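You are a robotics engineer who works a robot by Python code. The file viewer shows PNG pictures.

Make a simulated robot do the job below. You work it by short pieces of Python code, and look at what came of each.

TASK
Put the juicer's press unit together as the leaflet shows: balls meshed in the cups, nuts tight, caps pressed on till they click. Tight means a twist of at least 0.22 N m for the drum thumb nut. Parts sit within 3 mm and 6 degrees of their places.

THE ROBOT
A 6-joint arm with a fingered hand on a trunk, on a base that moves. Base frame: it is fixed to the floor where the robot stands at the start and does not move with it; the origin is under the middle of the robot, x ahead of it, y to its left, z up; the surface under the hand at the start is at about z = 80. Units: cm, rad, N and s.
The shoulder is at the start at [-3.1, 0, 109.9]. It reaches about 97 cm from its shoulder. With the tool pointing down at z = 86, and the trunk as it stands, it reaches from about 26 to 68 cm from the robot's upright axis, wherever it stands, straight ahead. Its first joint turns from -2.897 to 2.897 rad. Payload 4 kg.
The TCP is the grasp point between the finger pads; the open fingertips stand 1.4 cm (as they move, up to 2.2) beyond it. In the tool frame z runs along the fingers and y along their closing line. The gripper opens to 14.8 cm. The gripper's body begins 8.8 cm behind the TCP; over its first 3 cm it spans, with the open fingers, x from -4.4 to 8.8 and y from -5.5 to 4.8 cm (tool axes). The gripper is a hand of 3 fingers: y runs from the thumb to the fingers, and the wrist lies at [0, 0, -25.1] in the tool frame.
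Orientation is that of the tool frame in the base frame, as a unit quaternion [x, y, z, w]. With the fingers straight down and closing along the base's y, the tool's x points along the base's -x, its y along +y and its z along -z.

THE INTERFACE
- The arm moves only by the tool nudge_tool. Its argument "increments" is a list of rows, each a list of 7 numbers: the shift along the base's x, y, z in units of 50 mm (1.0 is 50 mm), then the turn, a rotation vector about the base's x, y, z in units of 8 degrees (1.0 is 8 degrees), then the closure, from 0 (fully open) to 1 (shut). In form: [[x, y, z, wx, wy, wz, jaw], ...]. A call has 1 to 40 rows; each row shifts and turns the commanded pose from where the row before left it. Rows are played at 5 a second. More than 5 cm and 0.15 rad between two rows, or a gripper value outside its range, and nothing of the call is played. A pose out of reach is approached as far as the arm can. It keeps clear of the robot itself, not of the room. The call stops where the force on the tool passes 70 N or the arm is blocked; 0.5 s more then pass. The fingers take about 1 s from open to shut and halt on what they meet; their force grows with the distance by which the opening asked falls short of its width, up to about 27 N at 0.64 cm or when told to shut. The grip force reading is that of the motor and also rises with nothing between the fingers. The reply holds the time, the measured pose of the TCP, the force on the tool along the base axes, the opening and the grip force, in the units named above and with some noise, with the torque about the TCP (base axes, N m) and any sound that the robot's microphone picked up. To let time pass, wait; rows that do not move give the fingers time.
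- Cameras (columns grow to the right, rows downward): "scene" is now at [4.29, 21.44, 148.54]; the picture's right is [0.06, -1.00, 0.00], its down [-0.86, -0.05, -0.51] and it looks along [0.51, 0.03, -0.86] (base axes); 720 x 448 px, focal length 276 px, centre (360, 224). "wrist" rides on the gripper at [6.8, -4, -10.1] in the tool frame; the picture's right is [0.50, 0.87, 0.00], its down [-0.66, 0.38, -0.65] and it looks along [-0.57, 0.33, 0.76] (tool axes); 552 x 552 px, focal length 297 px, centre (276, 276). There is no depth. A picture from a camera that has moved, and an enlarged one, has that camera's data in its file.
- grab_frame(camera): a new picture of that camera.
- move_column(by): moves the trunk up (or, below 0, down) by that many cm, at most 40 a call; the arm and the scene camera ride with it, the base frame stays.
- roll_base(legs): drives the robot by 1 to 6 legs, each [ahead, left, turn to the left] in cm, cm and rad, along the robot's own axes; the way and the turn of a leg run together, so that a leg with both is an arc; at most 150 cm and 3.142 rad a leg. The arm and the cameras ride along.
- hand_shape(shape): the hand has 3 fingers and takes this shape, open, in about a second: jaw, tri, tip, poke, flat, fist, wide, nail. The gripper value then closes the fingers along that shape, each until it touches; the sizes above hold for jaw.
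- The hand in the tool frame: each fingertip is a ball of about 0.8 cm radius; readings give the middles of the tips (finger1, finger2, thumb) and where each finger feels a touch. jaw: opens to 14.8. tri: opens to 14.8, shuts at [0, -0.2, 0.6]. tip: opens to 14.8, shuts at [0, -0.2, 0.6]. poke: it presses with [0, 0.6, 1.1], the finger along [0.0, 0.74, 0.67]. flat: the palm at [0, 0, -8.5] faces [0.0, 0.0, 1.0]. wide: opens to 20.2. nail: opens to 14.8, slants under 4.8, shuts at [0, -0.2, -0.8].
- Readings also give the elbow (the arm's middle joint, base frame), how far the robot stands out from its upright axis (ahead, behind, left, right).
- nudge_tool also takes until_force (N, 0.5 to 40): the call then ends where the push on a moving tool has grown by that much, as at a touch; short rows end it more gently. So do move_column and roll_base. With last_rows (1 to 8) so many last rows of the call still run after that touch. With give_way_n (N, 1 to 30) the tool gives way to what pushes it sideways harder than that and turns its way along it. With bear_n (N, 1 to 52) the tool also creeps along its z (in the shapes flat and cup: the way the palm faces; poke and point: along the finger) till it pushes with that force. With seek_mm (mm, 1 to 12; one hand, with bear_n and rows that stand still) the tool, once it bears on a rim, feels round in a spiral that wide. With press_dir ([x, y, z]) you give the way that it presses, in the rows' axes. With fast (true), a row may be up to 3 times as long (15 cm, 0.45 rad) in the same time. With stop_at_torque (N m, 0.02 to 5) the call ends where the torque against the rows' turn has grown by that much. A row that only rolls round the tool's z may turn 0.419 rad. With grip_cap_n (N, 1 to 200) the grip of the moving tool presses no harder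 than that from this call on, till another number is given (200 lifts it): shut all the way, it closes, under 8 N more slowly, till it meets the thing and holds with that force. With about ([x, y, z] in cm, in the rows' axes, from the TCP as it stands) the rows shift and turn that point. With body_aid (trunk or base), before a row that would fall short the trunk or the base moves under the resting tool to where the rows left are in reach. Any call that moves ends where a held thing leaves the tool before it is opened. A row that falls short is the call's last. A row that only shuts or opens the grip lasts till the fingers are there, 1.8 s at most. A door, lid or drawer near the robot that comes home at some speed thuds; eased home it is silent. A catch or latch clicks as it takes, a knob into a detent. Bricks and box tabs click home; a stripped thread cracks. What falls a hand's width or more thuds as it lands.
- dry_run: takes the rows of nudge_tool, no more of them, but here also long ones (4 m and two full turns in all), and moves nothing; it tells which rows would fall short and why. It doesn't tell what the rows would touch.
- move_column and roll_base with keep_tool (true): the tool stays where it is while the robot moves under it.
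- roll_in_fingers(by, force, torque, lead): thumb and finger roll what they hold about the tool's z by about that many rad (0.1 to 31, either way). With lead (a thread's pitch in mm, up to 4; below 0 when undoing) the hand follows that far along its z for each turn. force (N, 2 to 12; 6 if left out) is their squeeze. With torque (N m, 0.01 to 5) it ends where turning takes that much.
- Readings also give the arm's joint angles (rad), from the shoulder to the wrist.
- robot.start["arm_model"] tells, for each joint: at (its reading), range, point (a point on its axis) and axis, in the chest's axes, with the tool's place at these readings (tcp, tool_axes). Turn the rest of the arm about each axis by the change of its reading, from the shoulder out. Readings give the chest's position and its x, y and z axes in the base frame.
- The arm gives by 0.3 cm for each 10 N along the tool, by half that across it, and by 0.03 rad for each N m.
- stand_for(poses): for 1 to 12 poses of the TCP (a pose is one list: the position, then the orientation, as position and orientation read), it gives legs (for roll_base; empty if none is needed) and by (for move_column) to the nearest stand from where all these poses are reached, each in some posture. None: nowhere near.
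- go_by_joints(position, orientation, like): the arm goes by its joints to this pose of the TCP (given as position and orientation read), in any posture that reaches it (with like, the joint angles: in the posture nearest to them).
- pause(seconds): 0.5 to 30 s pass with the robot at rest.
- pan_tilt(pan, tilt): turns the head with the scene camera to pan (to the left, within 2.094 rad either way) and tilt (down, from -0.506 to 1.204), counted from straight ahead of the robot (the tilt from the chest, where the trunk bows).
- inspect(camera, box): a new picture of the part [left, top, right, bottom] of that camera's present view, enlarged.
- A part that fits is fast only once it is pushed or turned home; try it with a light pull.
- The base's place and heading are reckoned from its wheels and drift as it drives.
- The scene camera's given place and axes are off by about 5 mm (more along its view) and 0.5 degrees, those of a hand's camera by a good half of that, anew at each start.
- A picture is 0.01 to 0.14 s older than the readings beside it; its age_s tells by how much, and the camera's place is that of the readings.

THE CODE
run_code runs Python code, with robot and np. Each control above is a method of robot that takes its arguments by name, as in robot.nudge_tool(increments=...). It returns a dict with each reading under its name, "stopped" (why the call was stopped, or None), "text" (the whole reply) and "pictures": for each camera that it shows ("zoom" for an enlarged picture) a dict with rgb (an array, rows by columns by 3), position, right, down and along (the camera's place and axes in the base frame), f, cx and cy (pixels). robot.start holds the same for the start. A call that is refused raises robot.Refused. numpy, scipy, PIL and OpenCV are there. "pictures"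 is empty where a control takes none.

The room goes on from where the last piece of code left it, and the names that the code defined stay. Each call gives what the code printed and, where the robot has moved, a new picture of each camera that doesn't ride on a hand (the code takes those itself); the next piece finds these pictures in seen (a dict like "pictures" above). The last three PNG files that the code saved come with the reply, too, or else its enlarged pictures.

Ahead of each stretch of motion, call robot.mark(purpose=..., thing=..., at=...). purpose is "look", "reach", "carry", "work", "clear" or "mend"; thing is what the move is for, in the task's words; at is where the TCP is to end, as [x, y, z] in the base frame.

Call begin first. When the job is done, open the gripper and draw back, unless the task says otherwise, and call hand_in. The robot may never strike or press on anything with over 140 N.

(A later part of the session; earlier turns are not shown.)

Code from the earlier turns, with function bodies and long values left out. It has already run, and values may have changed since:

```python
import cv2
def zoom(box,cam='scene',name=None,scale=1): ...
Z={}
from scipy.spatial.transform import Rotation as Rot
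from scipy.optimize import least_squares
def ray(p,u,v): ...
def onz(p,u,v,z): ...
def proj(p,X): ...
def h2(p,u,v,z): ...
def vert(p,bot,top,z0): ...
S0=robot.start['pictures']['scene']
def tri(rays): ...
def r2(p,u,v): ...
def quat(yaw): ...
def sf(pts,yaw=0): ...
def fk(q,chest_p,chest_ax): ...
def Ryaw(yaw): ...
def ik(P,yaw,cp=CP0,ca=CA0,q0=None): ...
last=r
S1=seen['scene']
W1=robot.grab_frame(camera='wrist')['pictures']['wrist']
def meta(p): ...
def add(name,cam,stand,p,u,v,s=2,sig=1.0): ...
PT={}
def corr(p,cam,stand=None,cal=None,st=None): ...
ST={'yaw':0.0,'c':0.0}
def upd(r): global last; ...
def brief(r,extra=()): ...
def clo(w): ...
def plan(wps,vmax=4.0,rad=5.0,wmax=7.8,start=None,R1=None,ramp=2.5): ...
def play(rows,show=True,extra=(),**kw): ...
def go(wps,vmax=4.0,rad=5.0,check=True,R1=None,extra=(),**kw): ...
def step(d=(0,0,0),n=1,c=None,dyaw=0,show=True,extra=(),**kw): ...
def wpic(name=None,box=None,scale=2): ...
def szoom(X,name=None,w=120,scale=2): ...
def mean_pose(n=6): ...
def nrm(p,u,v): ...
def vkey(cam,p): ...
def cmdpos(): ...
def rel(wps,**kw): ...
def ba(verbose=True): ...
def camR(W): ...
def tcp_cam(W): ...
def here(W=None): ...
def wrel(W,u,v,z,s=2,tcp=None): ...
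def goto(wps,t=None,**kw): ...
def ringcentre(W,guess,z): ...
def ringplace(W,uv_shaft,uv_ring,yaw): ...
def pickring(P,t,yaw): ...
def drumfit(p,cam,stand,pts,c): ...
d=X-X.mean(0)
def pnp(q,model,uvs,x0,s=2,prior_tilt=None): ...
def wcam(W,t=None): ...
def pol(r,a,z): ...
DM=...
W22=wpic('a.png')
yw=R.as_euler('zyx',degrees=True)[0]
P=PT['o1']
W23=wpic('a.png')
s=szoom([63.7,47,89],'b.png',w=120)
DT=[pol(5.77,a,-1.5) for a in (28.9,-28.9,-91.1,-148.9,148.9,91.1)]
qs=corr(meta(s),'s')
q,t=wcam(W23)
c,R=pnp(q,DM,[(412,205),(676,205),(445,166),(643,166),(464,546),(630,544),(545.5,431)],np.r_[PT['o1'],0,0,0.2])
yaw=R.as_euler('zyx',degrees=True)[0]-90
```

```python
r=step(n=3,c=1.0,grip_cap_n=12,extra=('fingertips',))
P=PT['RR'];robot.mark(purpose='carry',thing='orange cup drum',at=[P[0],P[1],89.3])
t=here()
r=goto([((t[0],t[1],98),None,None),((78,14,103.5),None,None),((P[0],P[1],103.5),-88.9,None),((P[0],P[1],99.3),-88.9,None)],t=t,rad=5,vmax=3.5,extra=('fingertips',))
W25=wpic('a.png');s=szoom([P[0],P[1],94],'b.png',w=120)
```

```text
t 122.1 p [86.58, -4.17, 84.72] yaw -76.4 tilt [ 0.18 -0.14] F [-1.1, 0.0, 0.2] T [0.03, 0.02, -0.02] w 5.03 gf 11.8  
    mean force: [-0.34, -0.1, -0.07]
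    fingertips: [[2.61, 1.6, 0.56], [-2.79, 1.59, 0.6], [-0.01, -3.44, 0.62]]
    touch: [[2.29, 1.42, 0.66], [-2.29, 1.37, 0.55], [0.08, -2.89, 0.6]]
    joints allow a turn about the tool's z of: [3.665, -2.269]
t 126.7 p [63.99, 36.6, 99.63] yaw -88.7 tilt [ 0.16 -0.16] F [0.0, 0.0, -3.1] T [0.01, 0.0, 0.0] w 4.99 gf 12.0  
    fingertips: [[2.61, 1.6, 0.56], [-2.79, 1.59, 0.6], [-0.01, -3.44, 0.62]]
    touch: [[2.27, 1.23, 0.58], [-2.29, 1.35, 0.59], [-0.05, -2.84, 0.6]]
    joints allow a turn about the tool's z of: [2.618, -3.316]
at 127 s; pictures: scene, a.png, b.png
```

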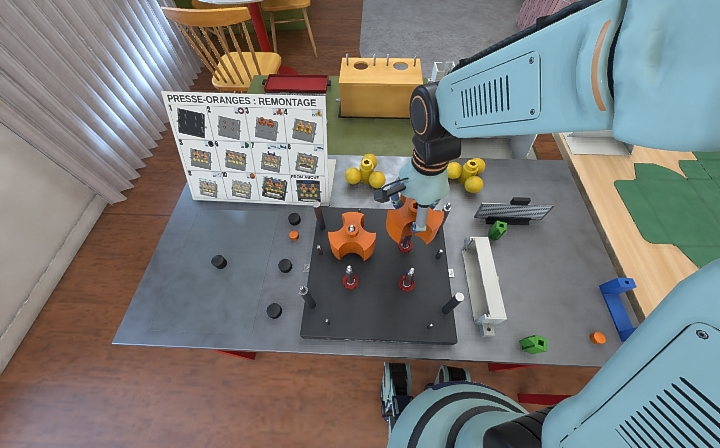

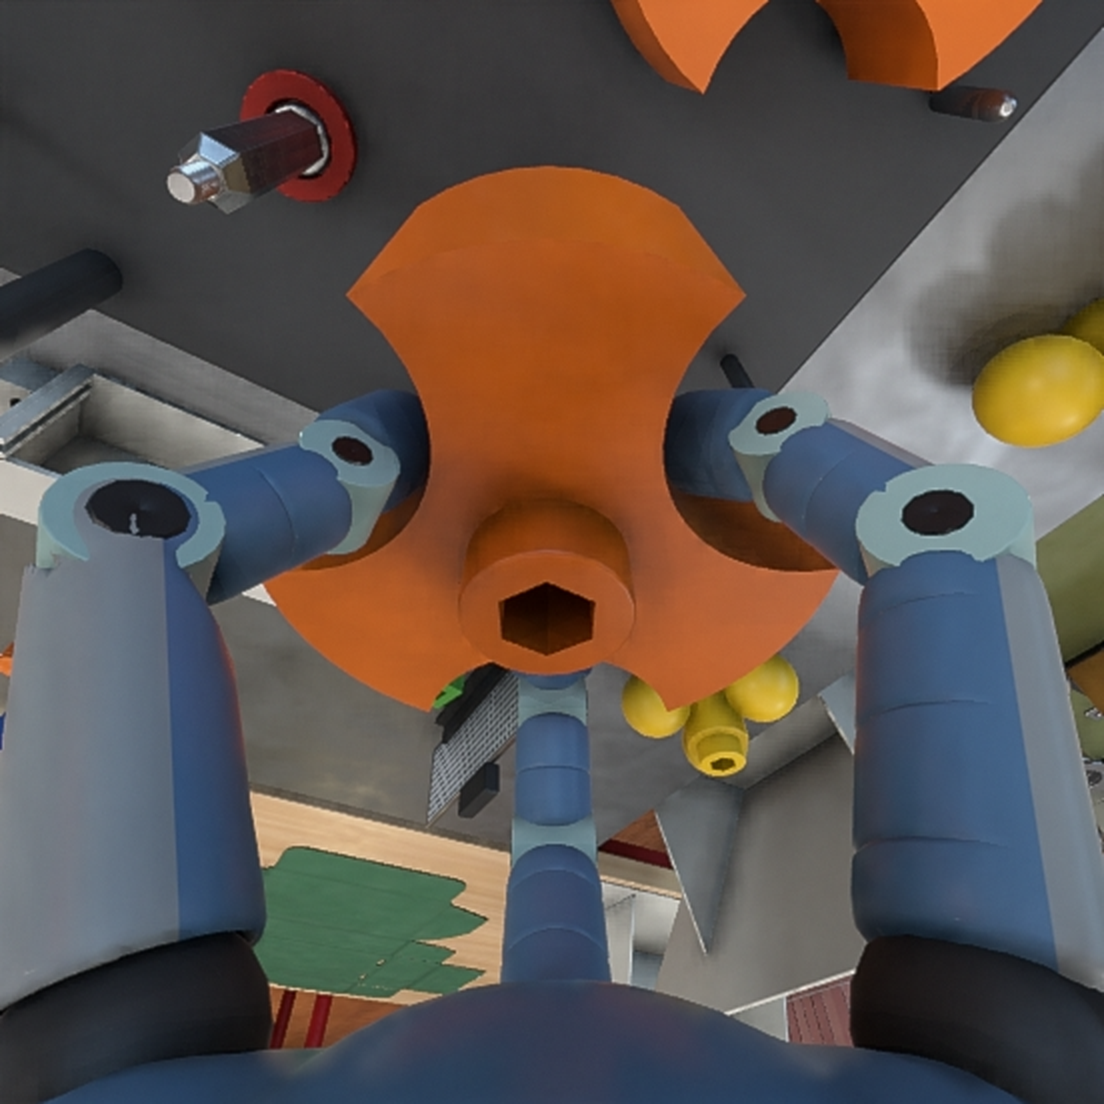

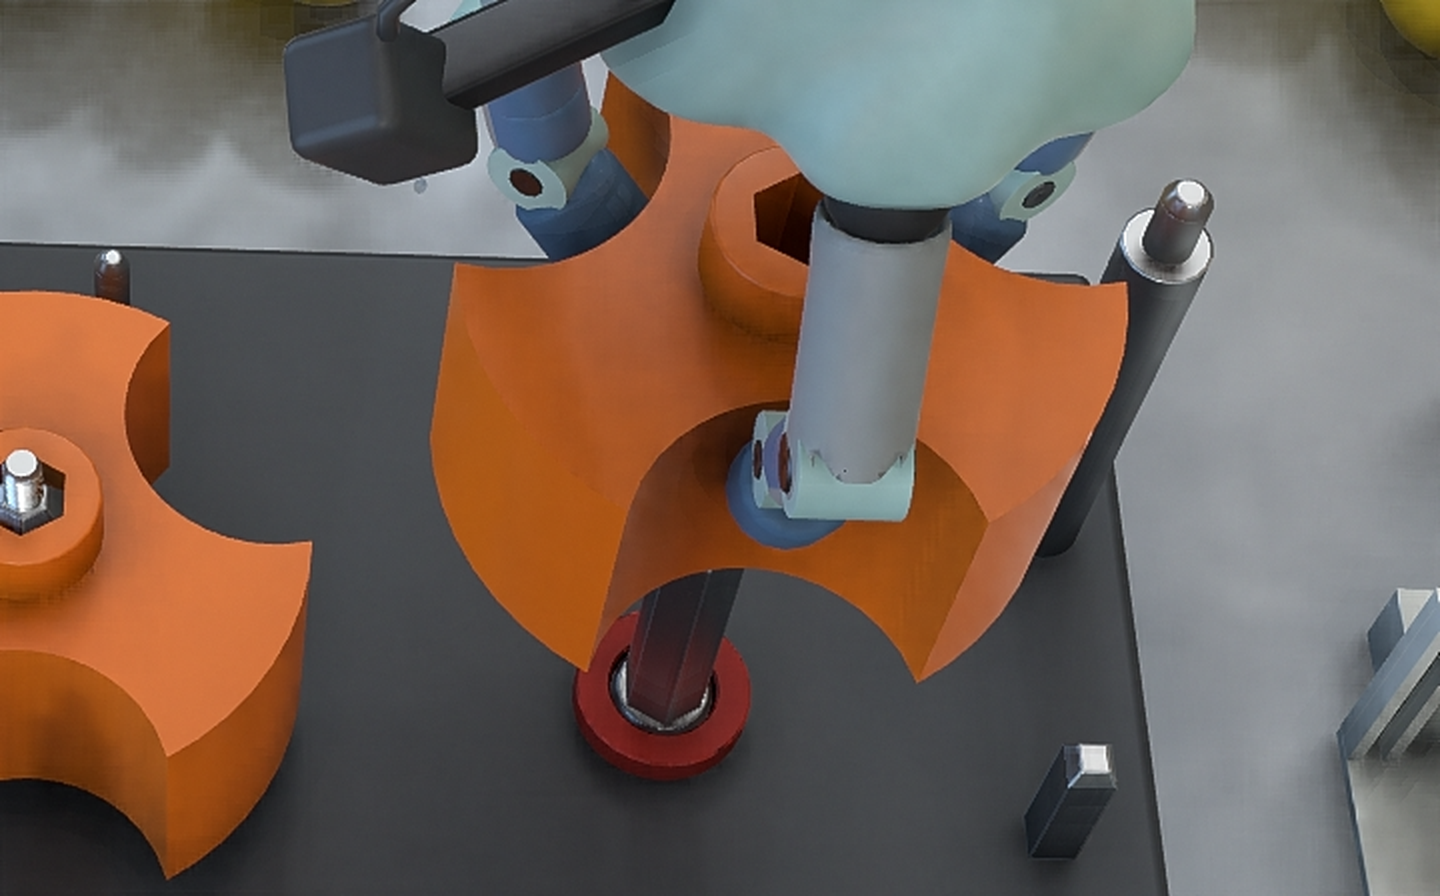

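```python
q,t=wcam(W25);c,R=pnp(q,[pol(5.77,91.1,-1.5),pol(5.77,148.9,-1.5),pol(5.77,-28.9,-1.5),pol(5.77,-91.1,-1.5),pol(5.77,91.1,-7.35),pol(5.77,148.9,-7.35),[0,0,0]],[(347,295),(746,295),(427,711),(668,710),(416,206),(680,207),(547,618)],np.r_[t+[0,0,2.5],0,0,0]);b1=c+R.apply([0,0,-7.35]);print(t,c-t,'bottom',b1)
e1=np.mean([h2(q,u,v,PT[n][2])-PT[n] for n,u,v in [('FR',181,186),('pinBL',1008,108)]],0);print(e1)
qs=corr(meta(s),'s');c2,R2=pnp(qs,[pol(5.77,91.1,-1.5),pol(5.77,-91.1,-1.5),pol(5.77,-148.9,-1.5),pol(5.77,-148.9,-7.35),pol(5.77,148.9,-7.35)],[(455,263),(1127,283),(990,521),(919,683),(587,671)],np.r_[t+[0,0,2.5],0,0,0]);b2=c2+R2.apply([0,0,-7.35])
e2=np.mean([h2(qs,u,v,PT[n][2])-PT[n] for n,u,v in [('postRR',1189,192),('sqR',1093,758),('RL',22,463)]],0);print(b2,e2)
d1=PT['RR']+e1-b1;d2=PT['RR']+e2-b2;print(d1,d2)
d=(2*d1+d2)/3;assert np.linalg.norm(d[:2])<0.5
r=rel([((d[0],d[1],-1.3),ST['yaw']+1.1-R.as_euler('zyx',degrees=True)[0],None)],vmax=1.5)
r=step((0,0,-9.6),n=20,until_force=6)
W26=wpic('a.png')
```

```text
pnp pos [65.26 34.19 96.15] axis lean [ 18.07 -30.95] yaw -180.57 rms 23.57
[63.95 36.62 99.55] [ 1.31 -2.43 -3.41] bottom [ 62.94  38.17 101.88]
[ 0.06 -0.01  0.  ]
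pnp pos [ 63.75  36.55 102.24] axis lean [ 0.44 -0.18] yaw 1.16 rms 0.14
[63.7  36.57 94.89] [ 0. -0.  0.]
[ 1.04 -1.57 -9.04] [ 0.23  0.03 -2.05]
Traceback (most recent call last):
  File "code45", line 6, in <module>
    d=(2*d1+d2)/3;assert np.linalg.norm(d[:2])<0.5
                         ^^^^^^^^^^^^^^^^^^^^^^^^^
AssertionError
at 127 s; pictures: scene
```

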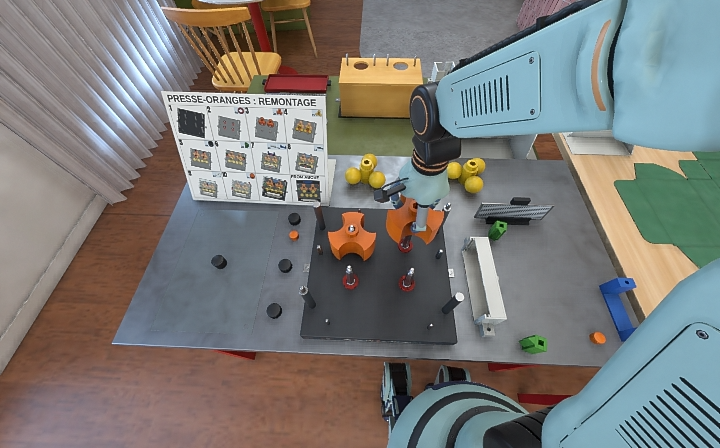

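```python
q,t=wcam(W25);c,R=pnp(q,[pol(5.77,148.9,-1.5),pol(5.77,91.1,-1.5),pol(5.77,-91.1,-1.5),pol(5.77,-28.9,-1.5),pol(5.77,148.9,-7.35),pol(5.77,91.1,-7.35),[0,0,0]],[(347,295),(746,295),(427,711),(668,710),(416,206),(680,207),(547,618)],np.r_[t+[0,0,2.5],0,0,0]);b1=c+R.apply([0,0,-7.35]);print(t,c-t,'bottom',b1)
d1=PT['RR']+e1-b1;print(d1,d2)
d=(d1+d2)/2;assert np.linalg.norm(d[:2])<0.5 and abs(R.as_euler('zyx',degrees=True)[0]-1.1)<3
r=rel([((d[0],d[1],-1.5),ST['yaw']+1.1-R.as_euler('zyx',degrees=True)[0],None)],vmax=1.5)
r=step((0,0,-9.6),n=20,until_force=6)
W26=wpic('a.png')
```

```text
pnp pos [ 63.88  36.51 102.09] axis lean [-0.11 -0.27] yaw 1.20 rms 0.56
[63.95 36.62 99.55] [-0.08 -0.11  2.53] bottom [63.89 36.55 94.74]
[ 0.09  0.05 -1.9 ] [ 0.23  0.03 -2.05]
t 127.8 p [64.12, 36.58, 97.89] yaw -89.2 tilt [-0.    0.32] F [-0.4, 0.0, -4.0] T [0.02, -0.03, -0.01] w 4.98 gf 12.2  
    touch: [[2.36, 1.32, 0.6], [-2.34, 1.35, 0.62], [-0.03, -2.79, 0.69]]
    joints allow a turn about the tool's z of: [2.618, -3.316]
t 132.3 p [64.11, 36.64, 89.28] yaw -89.2 tilt [-0.08  0.24] F [-0.1, 0.6, -1.2] T [0.0, 0.0, 0.02] w 4.98 gf 12.7 STOP: stopped in row 20: the force on the tool changed by as much as was asked; the commanded pose now lies on the row's line, as far along as the tool got
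    touch: [[2.27, 1.34, 0.61], [-2.34, 1.28, 0.56], [0.03, -2.82, 0.65]]
    joints allow a turn about the tool's z of: [2.618, -3.316]
    stopped in row 20: the force on the tool changed by as much as was asked; the commanded pose now lies on the row's line, as far along as the tool got
at 132 s; pictures: scene, a.png
```

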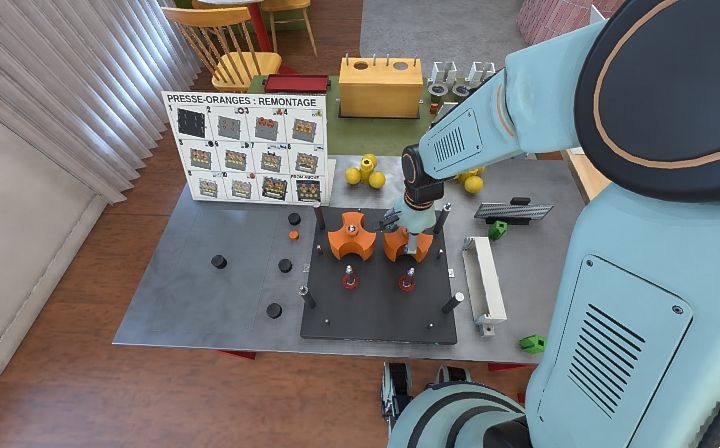

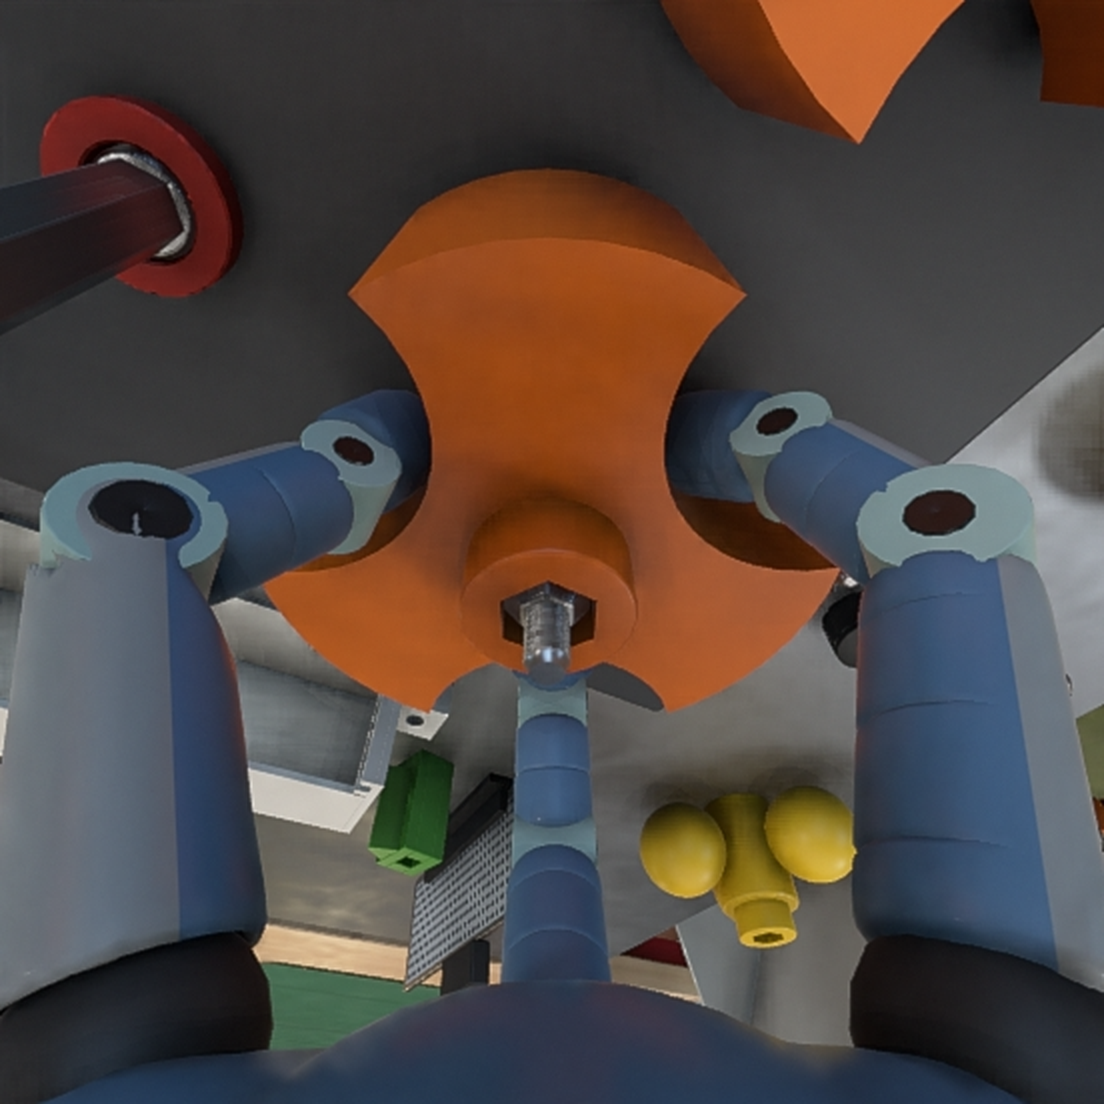

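```python
def ballfit(obs,c):
    # obs: list of (camera, [(u,v) or None]*3) in ccw order
    def f(x):
        e=[]
        for q,uv in obs:
            for k,p in enumerate(uv):
                if p is not None: e+=list(proj(q,np.r_[c[:2],0]+pol(x[0],x[1]+120*k,x[2]))-np.array(p)/2)
        return e
    o=min([least_squares(f,[4.3,a,82.8]) for a in (0,120,240)],key=lambda o:o.cost);print('ball dist, az, z',o.x,'rms',np.sqrt(np.mean(o.fun**2)));return o.x
qa=corr(meta(Z['r1']),'s',0);qb=corr(meta(W1),'w',1);qk=corr(meta(Z['k1']),'s',0)
ballfit([(qa,[(391,157),(140,194),(323,315)]),(qb,[(474,608),(555,621),(530,564)])],PT['y2'])
ballfit([(qk,[(497,355),(311,474),(551,509)]),(qb,[(743,708),(815,692),(769,665)])],PT['y1'])
print('ball dia',np.linalg.norm(h2(qa,236,315,82.9)-h2(qa,410,315,82.9)),'body',np.linalg.norm(h2(qa,216,143,85.6)-h2(qa,365,147,85.6)))
X=np.array([h2(qa,u,v,PT['y2'][2]) for u,v in [(288,72),(319,77),(328,97),(308,112),(275,106),(266,86)]]);d=X-X.mean(0);print('hex y2',np.linalg.norm(d,axis=1),np.degrees(np.arctan2(d[:,1],d[:,0])))
X=np.array([h2(qk,u,v,PT['y1'][2]) for u,v in [(433,297),(460,311),(452,330),(421,337),(396,322),(403,303)]]);d=X-X.mean(0);print('hex y1',np.linalg.norm(d,axis=1),np.degrees(np.arctan2(d[:,1],d[:,0])))
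```

```text
ball dist, az, z [  4.54 315.41  82.76] rms 1.0819078329529497
ball dist, az, z [ -4.44 171.39  82.73] rms 0.6110752049142184
ball dia 5.16384523178419 body 4.410344890778508
hex y2 [0.94 0.95 0.92 0.98 0.95 0.94] [  17.3   -41.44 -102.57 -161.08  137.32   77.12]
hex y1 [0.93 0.97 1.01 0.95 0.94 1.03] [  -0.31  -71.12 -124.9   178.32  108.72   54.65]
at 132 s; pictures: none, as the robot has not moved
```

```python
q0=corr(meta(S0),'s',0);q1=corr(meta(S1),'s',1)
for n,a,b in [('TR',(262,37),(321,89.5)),('BR',(273.5,137),(322,198)),('TL',(129,35),(158,85)),('BL',(160,135),(190,193)),('baseBack',(285,105),(331,154)),('wallTL',(372,52),(437,97)),('wallTR',(493,54),(579,99))]:
    print(n,*tri([ray(q0,*a),ray(q1,*b)]))
x,e=ik((89.5,48,84),22,last['chest position'],last['chest axes']);print(x,e)
x,e=ik((53.5,50,102),31,last['chest position'],last['chest axes']);print(x,e)
```

```text
TR [ 91.3   57.67 107.05] [0.17, 0.17]
BR [77.67 58.75 80.84] [0.23, 0.23]
TL [ 94.88 102.37 104.85] [0.06, 0.06]
BL [ 78.33 101.45  79.19] [0.08, 0.08]
baseBack [96.05 58.38 80.6 ] [0.05, 0.05]
wallTL [106.17  25.49  95.9 ] [0.08, 0.08]
wallTR [106.89 -16.62  95.98] [0.13, 0.13]
[-0.36  1.06  0.78 -0.06  1.15 -1.58] 1.87186728506092e-13
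[-0.79  0.06  2.1  -0.14  0.88 -1.25] 2.7318454227383307e-14
at 132 s; pictures: none, as the robot has not moved
```

```python
robot.mark(purpose='clear',thing='orange cup drum',at=[64,36.6,101])
r=step((0,0,-0.1),n=2,c=clo(6.6))
P=PT['y1'];robot.mark(purpose='reach',thing='yellow ball drum',at=[P[0],P[1],84.5])
t=here()
r=goto([((t[0],t[1],96),-89,None),((t[0]+3,t[1]+2,102),-75,None),((P[0]-3,P[1]-2,100),10,None),((P[0],P[1],96),22.4,None),((P[0],P[1],91),22.4,clo(5.5))],t=t,rad=5)
W27=wpic('a.png');s=szoom([63.7,43,89],'b.png',w=150)
```

```text
t 133.5 p [64.03, 36.56, 88.99] yaw -89.2 tilt [-0.08  0.24] F [0.4, 0.0, -0.3] T [-0.01, 0.0, 0.01] w 6.6 gf 0.1  
    joints allow a turn about the tool's z of: [2.618, -3.316]
t 137.9 p [89.59, 48.1, 91.04] yaw 22.6 tilt [ 0.13 -0.09] F [0.0, 0.3, 0.2] T [-0.01, 0.0, 0.03] w 5.5 gf 0.1  
    joints allow a turn about the tool's z of: [4.538, -1.396]
at 138 s; pictures: scene, a.png, b.png
```

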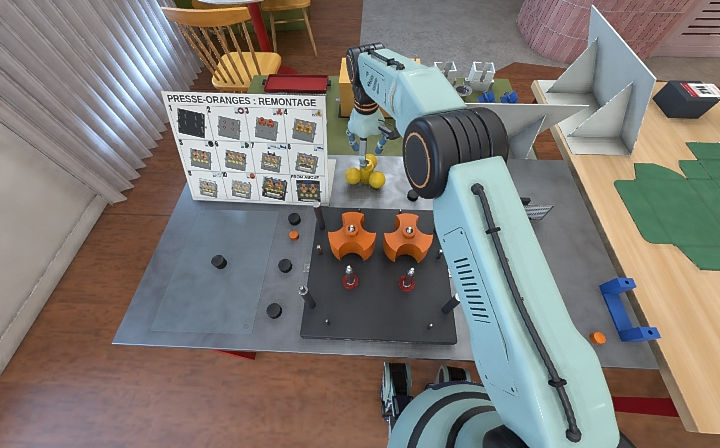

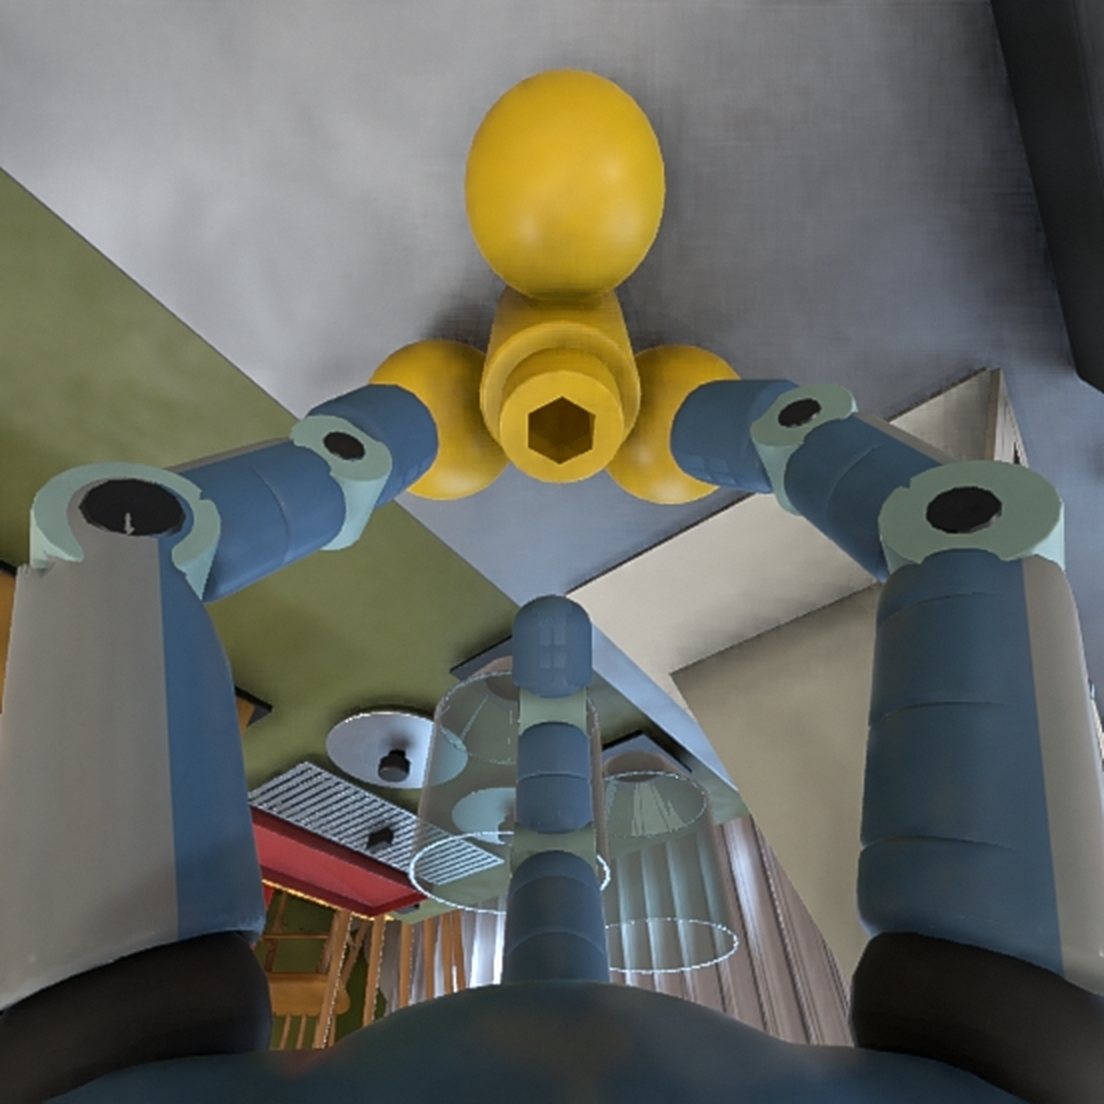

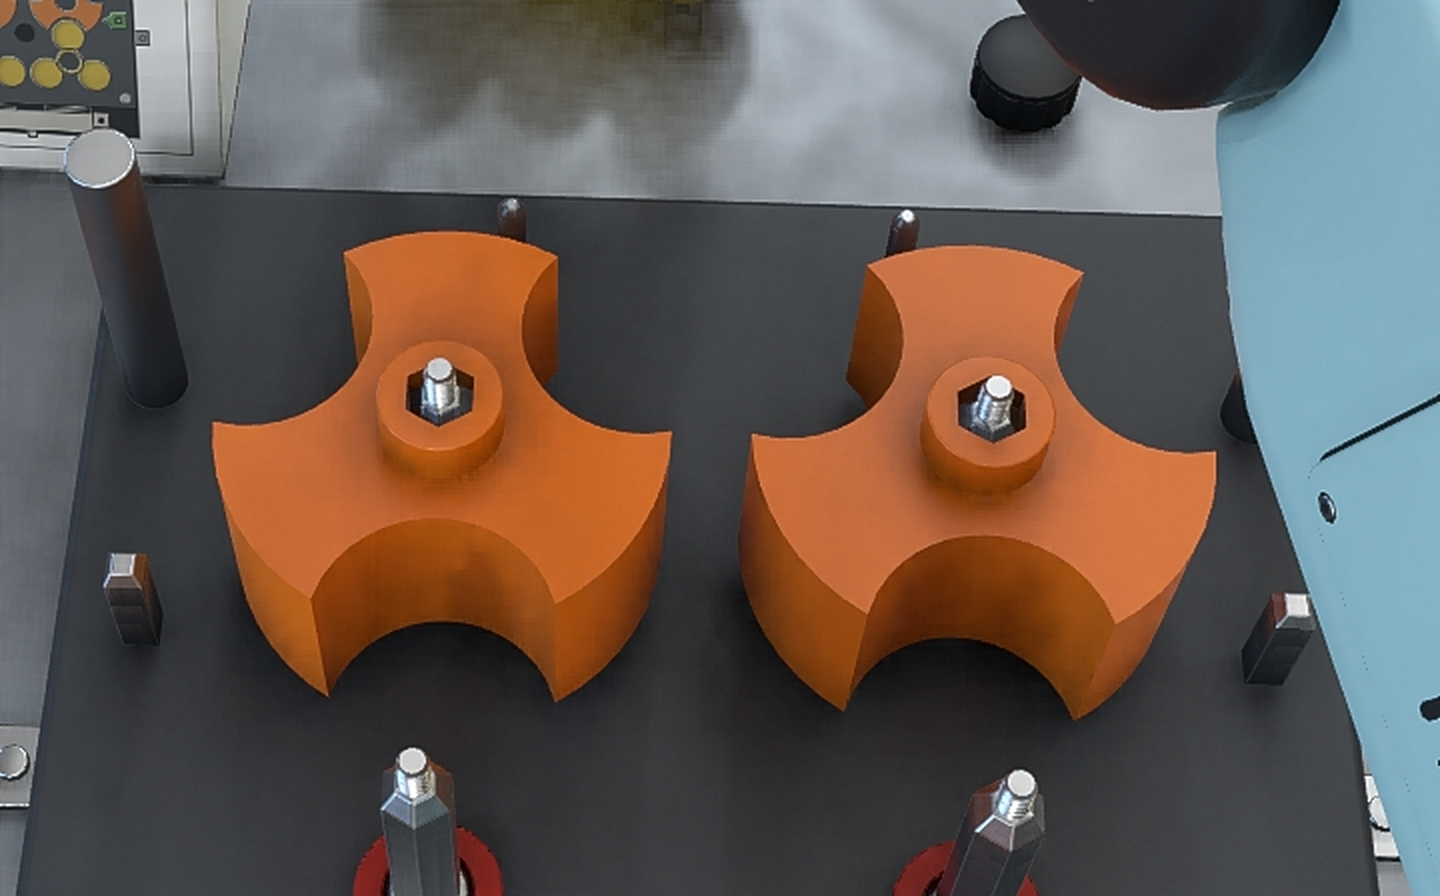

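```python
def sphere_uv(q,pts,s=2):
    D=np.array([ray(q,u/s,v/s)[1] for u,v in pts]);n=np.linalg.lstsq(D,np.ones(len(D)),rcond=None)[0];ca=1/np.linalg.norm(n)
    return proj(q,q['position']+n*ca*10)*s,np.sqrt(1-ca*ca)
def ballsil(p,q,C,rad=2.45,win=10):
    "edge points of a yellow ball against a background that is not yellow"
    im=cv2.GaussianBlur(p['rgb'].astype(np.float32),(0,0),0.7);ye=(np.minimum(im[...,0],im[...,1]*1.15)-im[...,2])/(im.max(2)+15)
    o=q['position'];ax=(C-o)/np.linalg.norm(C-o);e1=np.cross(ax,[0,0,1]);e1/=np.linalg.norm(e1);e2=np.cross(ax,e1);c2=proj(q,C);out=[]
    for a in np.linspace(0,2*np.pi,90,endpoint=False):
        b=proj(q,C+rad*(np.cos(a)*e1+np.sin(a)*e2));n=(b-c2)/np.linalg.norm(b-c2);ts=np.arange(-win,win,0.25);xy=(b+ts[:,None]*n-0.5).astype(np.float32)
        v=cv2.remap(ye,xy[None,:,0],xy[None,:,1],cv2.INTER_LINEAR)[0]
        if v[:6].mean()>0.4 and v[-6:].mean()<0.2:
            m=(v[:6].mean()+v[-6:].mean())/2;k=np.argmax(v<m);out.append(b+ts[k]*n)
    out=np.array(out)
    D=np.array([ray(q,u,v)[1] for u,v in out]);n0=ax/np.sqrt(1-(rad/np.linalg.norm(C-o))**2)
    o_=least_squares(lambda n:(D@n-1)*q['f']/0.15,n0,loss='cauchy',f_scale=0.5);n=o_.x;ca=1/np.linalg.norm(n)
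    return proj(q,o+n*ca*10),np.sqrt(1-ca*ca),len(out),np.median(np.abs(o_.fun))
q,t=wcam(W27)
HX=lambda: [pol(0.95,a,0) for a in (240,180,120,60,0,300)]
uv,sa,n,e=ballsil(W27,q,np.r_[PT['y1'][:2],0]+pol(4.45,232.4,82.8));print(uv*2,sa,n,e)
B=h2(q,*(uv*2),82.8);print(B,'radius',sa*np.linalg.norm(B-q['position']))
P=h2(q,561,430,87.17);print(P,B-P,np.degrees(np.arctan2(*(B-P)[1::-1])))
yaw=np.degrees(np.arctan2(*(B-P)[1::-1]))+360-210
goto([((P[0],P[1],88.3),yaw,None),((P[0],P[1],87.3),yaw,None)],t=t,vmax=2.5)
r=step((0,0,-2.8),n=6,until_force=3)
assert not r['stopped']
r=step(n=3,c=1.0,grip_cap_n=8,extra=('fingertips',))
W28=wpic('b.png')
P=PT['FL'];robot.mark(purpose='carry',thing='yellow ball drum',at=[P[0],P[1],88.8])
t=here(W28)
r=goto([((t[0],t[1],92),None,None),((t[0]-6,t[1]-1,101.5),None,None),((P[0],P[1],102),31.1,None),((P[0],P[1],99),31.1,None)],t=t,rad=5,vmax=3.5,extra=('fingertips',))
W29=wpic('a.png');s=szoom([P[0],P[1],94],'c.png',w=120)
```

```text
[565.23 197.54] 0.14362132377045558 52 0.08916791926636447
[86.49 44.62 82.8 ] radius 2.6175384380933693
[89.29 48.06 87.17] [-2.8  -3.45 -4.37] -129.0486265667592
t 139.0 p [89.3, 47.98, 87.26] yaw 21.0 tilt [-0.2  -0.15] F [-0.6, -0.7, 0.0] T [-0.01, 0.01, 0.0] w 5.5 gf 0.0  
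    joints allow a turn about the tool's z of: [4.538, -1.396]
t 140.6 p [89.34, 48.04, 84.55] yaw 21.0 tilt [-0.2  -0.15] F [-0.7, 0.0, -0.2] T [0.0, 0.02, 0.03] w 5.5 gf 0.1  
    joints allow a turn about the tool's z of: [4.538, -1.396]
t 142.0 p [89.35, 48.01, 84.52] yaw 21.0 tilt [-0.2  -0.15] F [-1.0, 0.4, 0.7] T [-0.01, 0.0, 0.03] w 4.1 gf 8.2  
    mean force: [0.46, -0.15, 0.03]
    fingertips: [[2.53, 1.59, 0.51], [-2.44, 1.38, 0.41], [-0.02, -2.82, 0.64]]
    touch: [[2.16, 1.16, 0.57], [-1.83, 1.23, 0.49], [0.21, -2.26, 0.65]]
    joints allow a turn about the tool's z of: [4.538, -1.396]
t 145.8 p [53.35, 49.9, 98.99] yaw 31.1 tilt [ 0.39 -0.13] F [-0.1, -0.2, -2.1] T [0.0, 0.03, -0.01] w 4.04 gf 8.0  
    fingertips: [[2.7, 1.52, 0.58], [-2.3, 1.25, 0.48], [-0.02, -2.82, 0.64]]
    touch: [[2.28, 1.02, 0.59], [-1.82, 1.26, 0.53], [0.13, -2.21, 0.71]]
    joints allow a turn about the tool's z of: [4.189, -1.745]
at 146 s; pictures: scene, b.png, a.png, c.png
```

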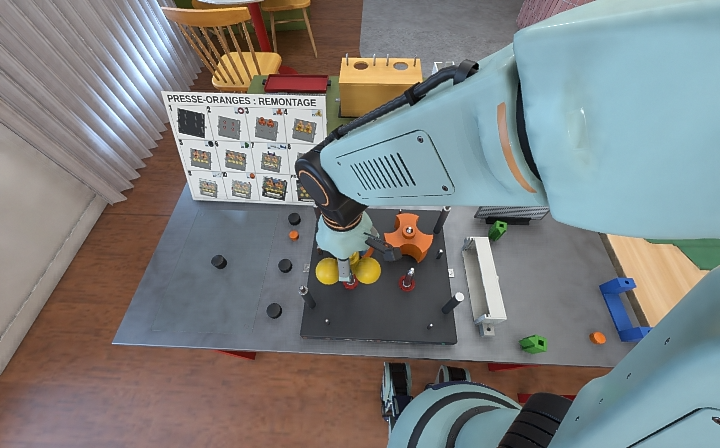

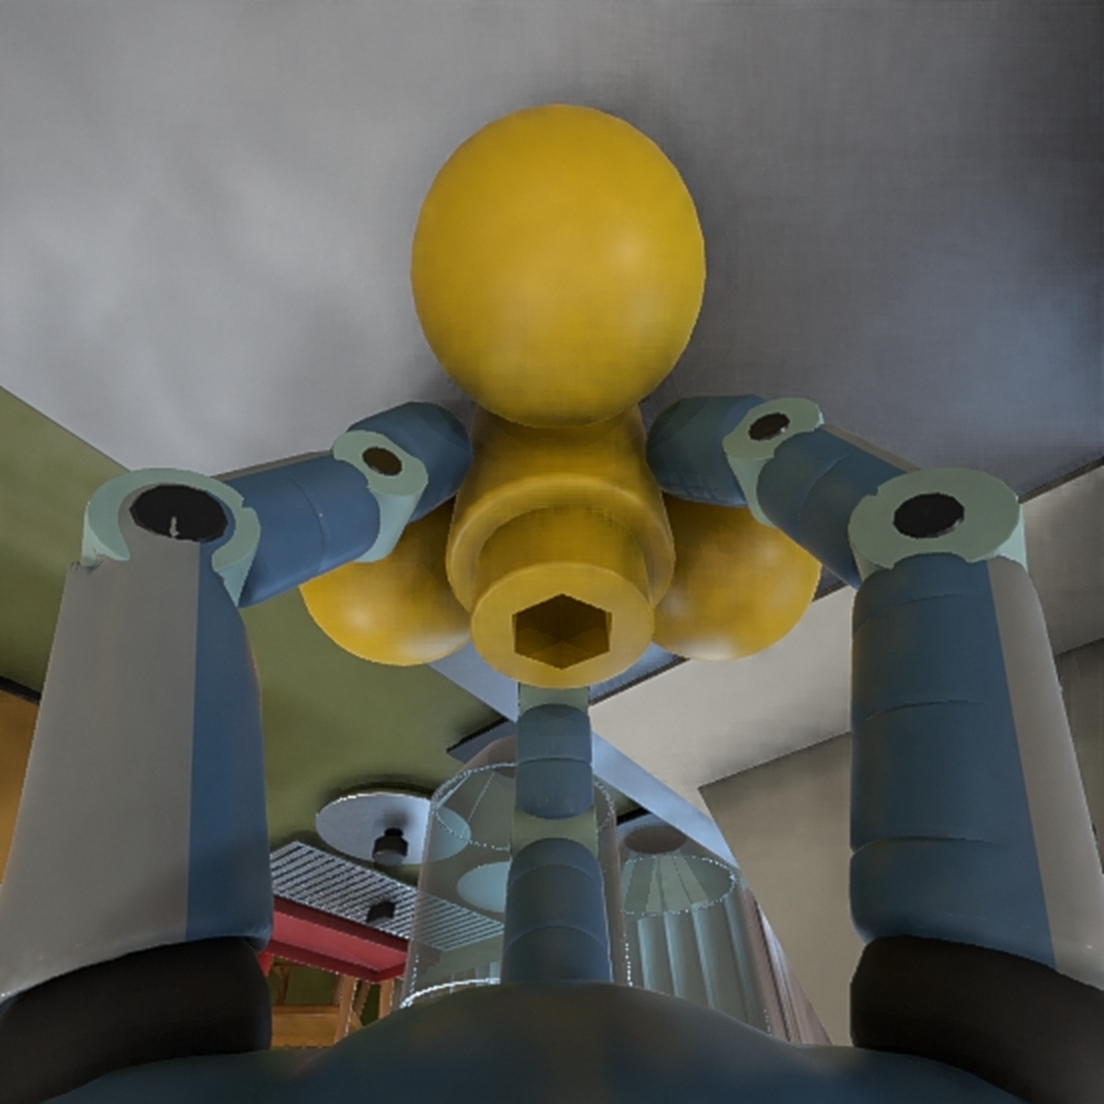

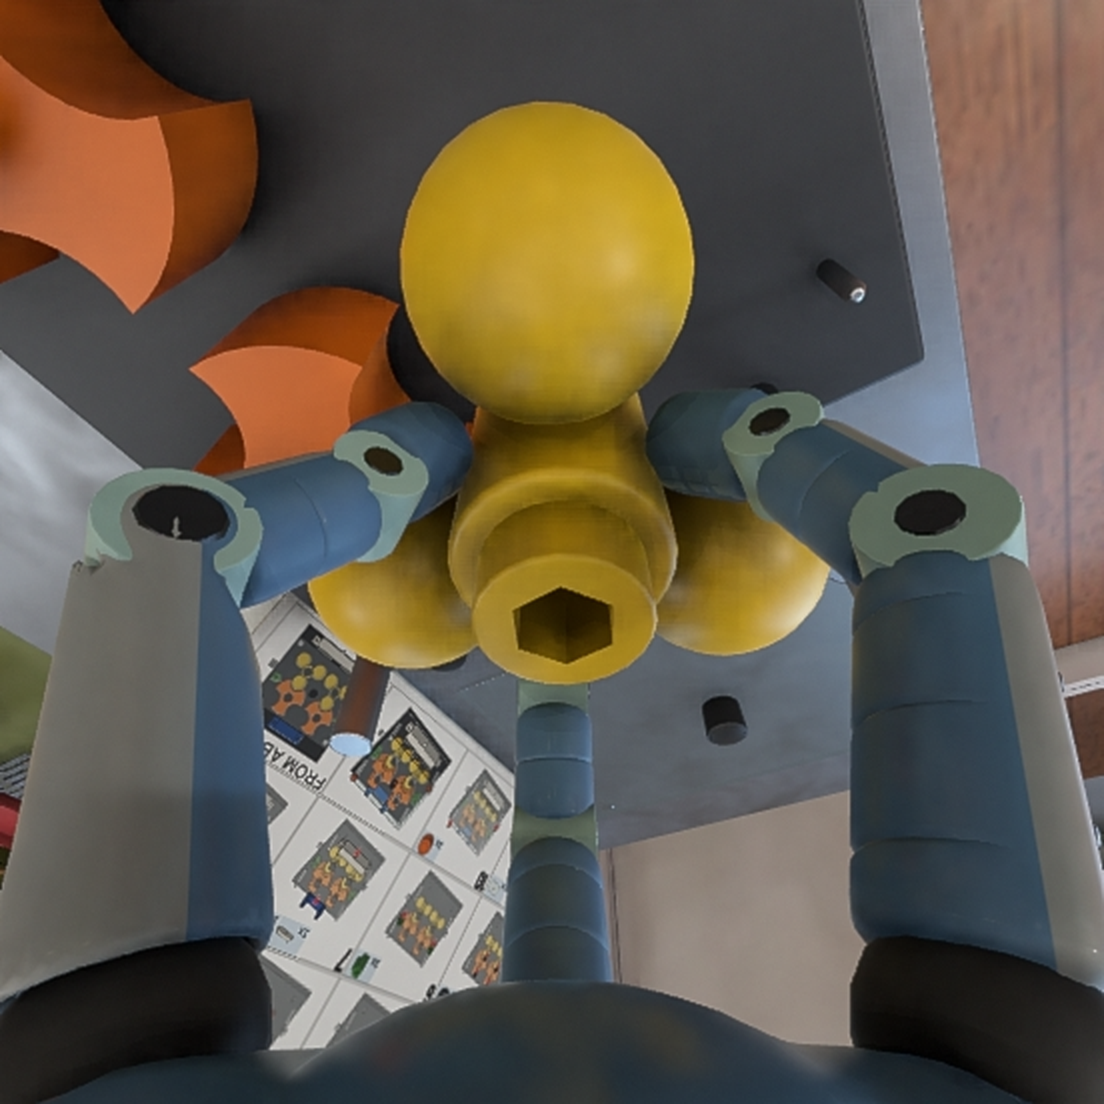

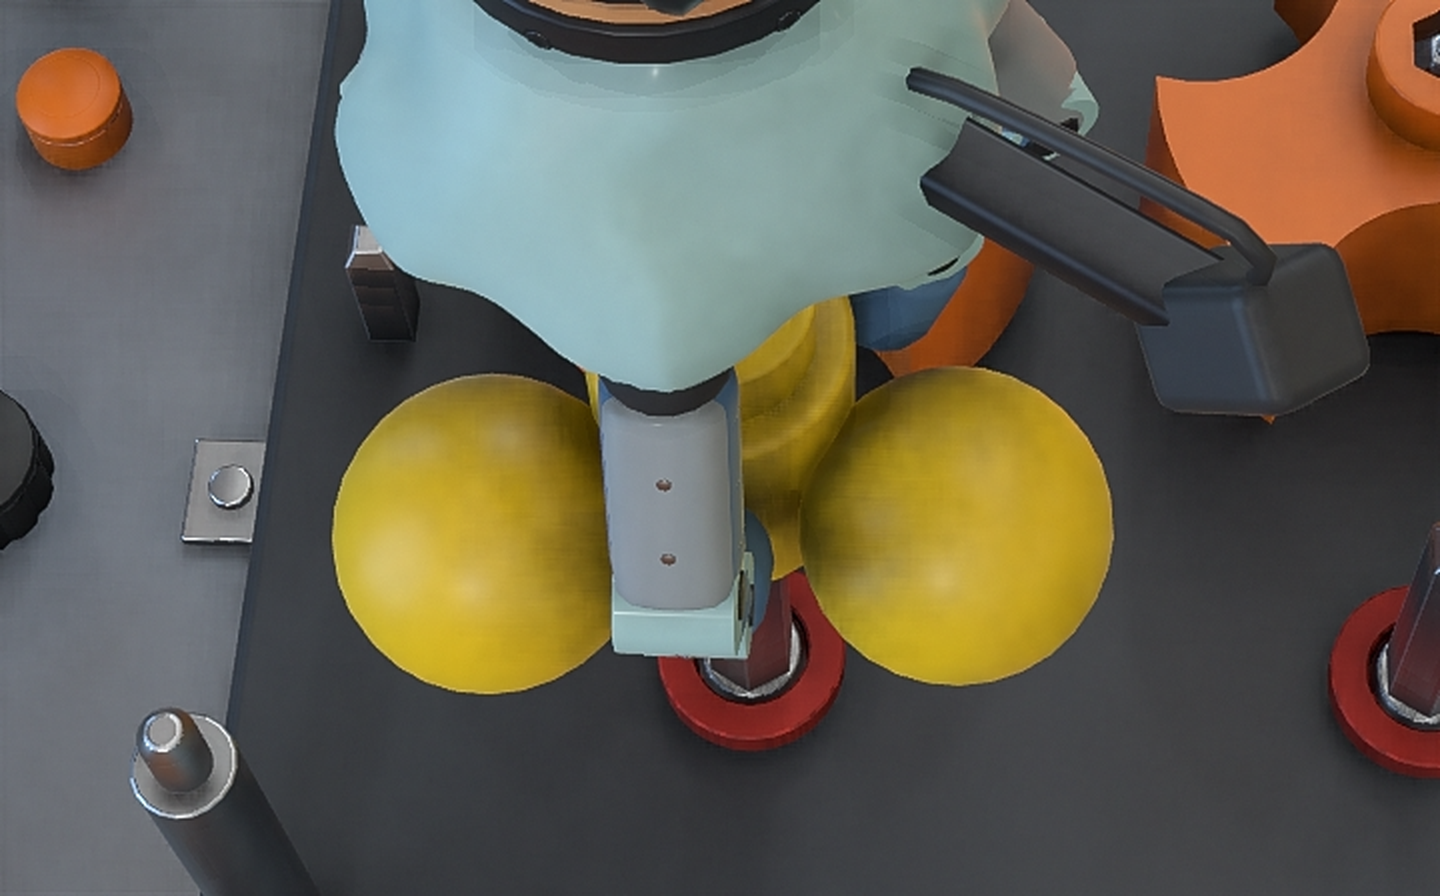

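```python
def ballpose(views,x0,BM):
    # views: (pic,q,hex-centre uv or None,[ball indices]); the model's ball 0 lies along its x
    def pose(x): return Rot.from_rotvec([x[3],x[4],0])*Rot.from_euler('z',x[5])
    M=np.array([pol(BM[0],120*k,BM[1]) for k in range(3)]);x=np.array(x0,float)
    for it in range(2):
        ob=[]
        for p,q,hx,ks,win in views:
            for k in ks:
                try:
                    uv,sa,n,e=ballsil(p,q,pose(x).apply(M[k])+x[:3],rad=BM[2],win=win if it==0 else win*0.6)
                    if n>=18: ob.append((q,M[k],uv,sa,min(1,n/50)))
                except Exception as ex: pass
        def f(x):
            R=pose(x);e=[]
            for q,m,uv,sa,w in ob:
                C=R.apply(m)+x[:3];D=np.linalg.norm(C-q['position']);e+=list((proj(q,C)-uv)*D/q['f']/0.04*w)+[(sa*D-BM[2])/0.04*w]
            for p,q,hx,ks,win in views:
                if hx is not None: e+=list((proj(q,x[:3])-np.array(hx)/2)*np.linalg.norm(x[:3]-q['position'])/q['f']/0.02)
            return np.r_[e,x[3:5]/0.05]
        o=least_squares(f,x);x=o.x
    R=pose(x);print('n',len(ob),'pos',x[:3],'lean',np.degrees(R.apply([0,0,1])[:2]),'yaw %.2f'%np.degrees(x[5]),'res',o.fun.round(1))
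    return x[:3],R
q=corr(meta(W28),'w');Hc=h2(q,562.5,631,87.2)
for k in range(3):
    uv,sa,n,e=ballsil(W28,q,Hc+pol(4.45,231+120*k,-4.4),rad=2.58);d=ray(q,*uv)[1];C=q['position']+d*2.58/sa;print(k,n,C-Hc,np.linalg.norm((C-Hc)[:2]),np.degrees(np.arctan2(*(C-Hc)[1::-1])))
BM=(4.48,-4.35,2.58)
q,t=wcam(W29);qs=corr(meta(s),'s')
c,R=ballpose([(W29,q,(563.5,625),[0,1,2],10)],np.r_[t+[0,0,2.6],0,0,0.05],BM);b1=c+R.apply([0,0,-7.25]);print(t,b1)
e1=np.mean([h2(q,u,v,PT[n][2])-PT[n] for n,u,v in [('pinFL',857,295),('postRL',349,744)]],0);print(e1,h2(q,857,295,PT['pinFL'][2])-PT['pinFL'])
for k in (1,2):
    C=c+R.apply(pol(BM[0],120*k,BM[1]));uv,sa,n,e=ballsil(s,qs,C,rad=2.58,win=14);print('scene ball',k,n,onz(qs,*uv,C[2])-C,sa*np.linalg.norm(C-qs['position']))
print(h2(qs,162,730,PT['postFL'][2])-PT['postFL'],PT['FL'])
```

```text
0 72 [-2.84 -3.55 -4.27] 4.5485172611155935 -128.69186962582938
1 4 [ 4.86 -0.49 -4.66] 4.888071250692303 -5.74041861328182
2 27 [-1.76  3.84 -4.18] 4.219442456260302 114.63965914035728
n 2 pos [ 53.31  50.1  101.61] lean [ 0.3  -0.37] yaw 5.02 res [-0.1  0.1  1.2  0.  -0.4  0.8  0.   0.2  0.1  0.1]
[53.44 49.96 98.96] [53.28 50.15 94.36]
[0.21 0.25 0.  ] [0.08 0.21 0.  ]
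scene ball 1 89 [-0.06 -0.32  0.  ] 2.5955618808129666
scene ball 2 66 [-0.12 -0.17  0.  ] 2.6046677383073464
[ 0.03 -0.01  0.  ] [53.52 49.98 92.84]
at 146 s; pictures: scene
```

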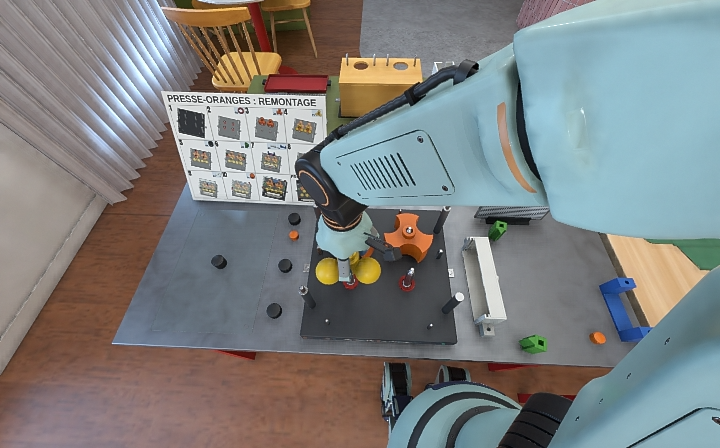

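```python
r=rel([((0.37,0.06,-1.2),ST['yaw']-3.8,None)],vmax=1.5)
r=step((0,0,-9.6),n=20,until_force=5,extra=('fingertips',))
W30=wpic('a.png')
q,t=wcam(W30)
```

```text
t 146.7 p [53.87, 50.06, 97.73] yaw 27.5 tilt [-0.33  0.39] F [-0.5, -0.3, -2.3] T [0.03, 0.03, 0.03] w 4.02 gf 8.2  
    touch: [[2.27, 1.13, 0.62], [-1.7, 1.27, 0.5], [0.06, -2.17, 0.59]]
    joints allow a turn about the tool's z of: [4.189, -1.745]
t 151.3 p [53.85, 49.98, 88.79] yaw 27.5 tilt [-0.08  0.33] F [-0.3, -0.8, -1.3] T [0.01, 0.0, -0.06] w 4.19 gf 8.0 STOP: stopped in row 20: the force on the tool changed by as much as was asked; the commanded pose now lies on the row's line, as far along as the tool got
    fingertips: [[2.57, 1.57, 0.57], [-2.26, 1.34, 0.46], [0.07, -2.76, 0.63]]
    touch: [[2.32, 1.06, 0.6], [-1.56, 1.18, 0.43], [0.08, -2.23, 0.62]]
    joints allow a turn about the tool's z of: [4.189, -1.745]
    stopped in row 20: the force on the tool changed by as much as was asked; the commanded pose now lies on the row's line, as far along as the tool got
at 151 s; pictures: scene, a.png
```

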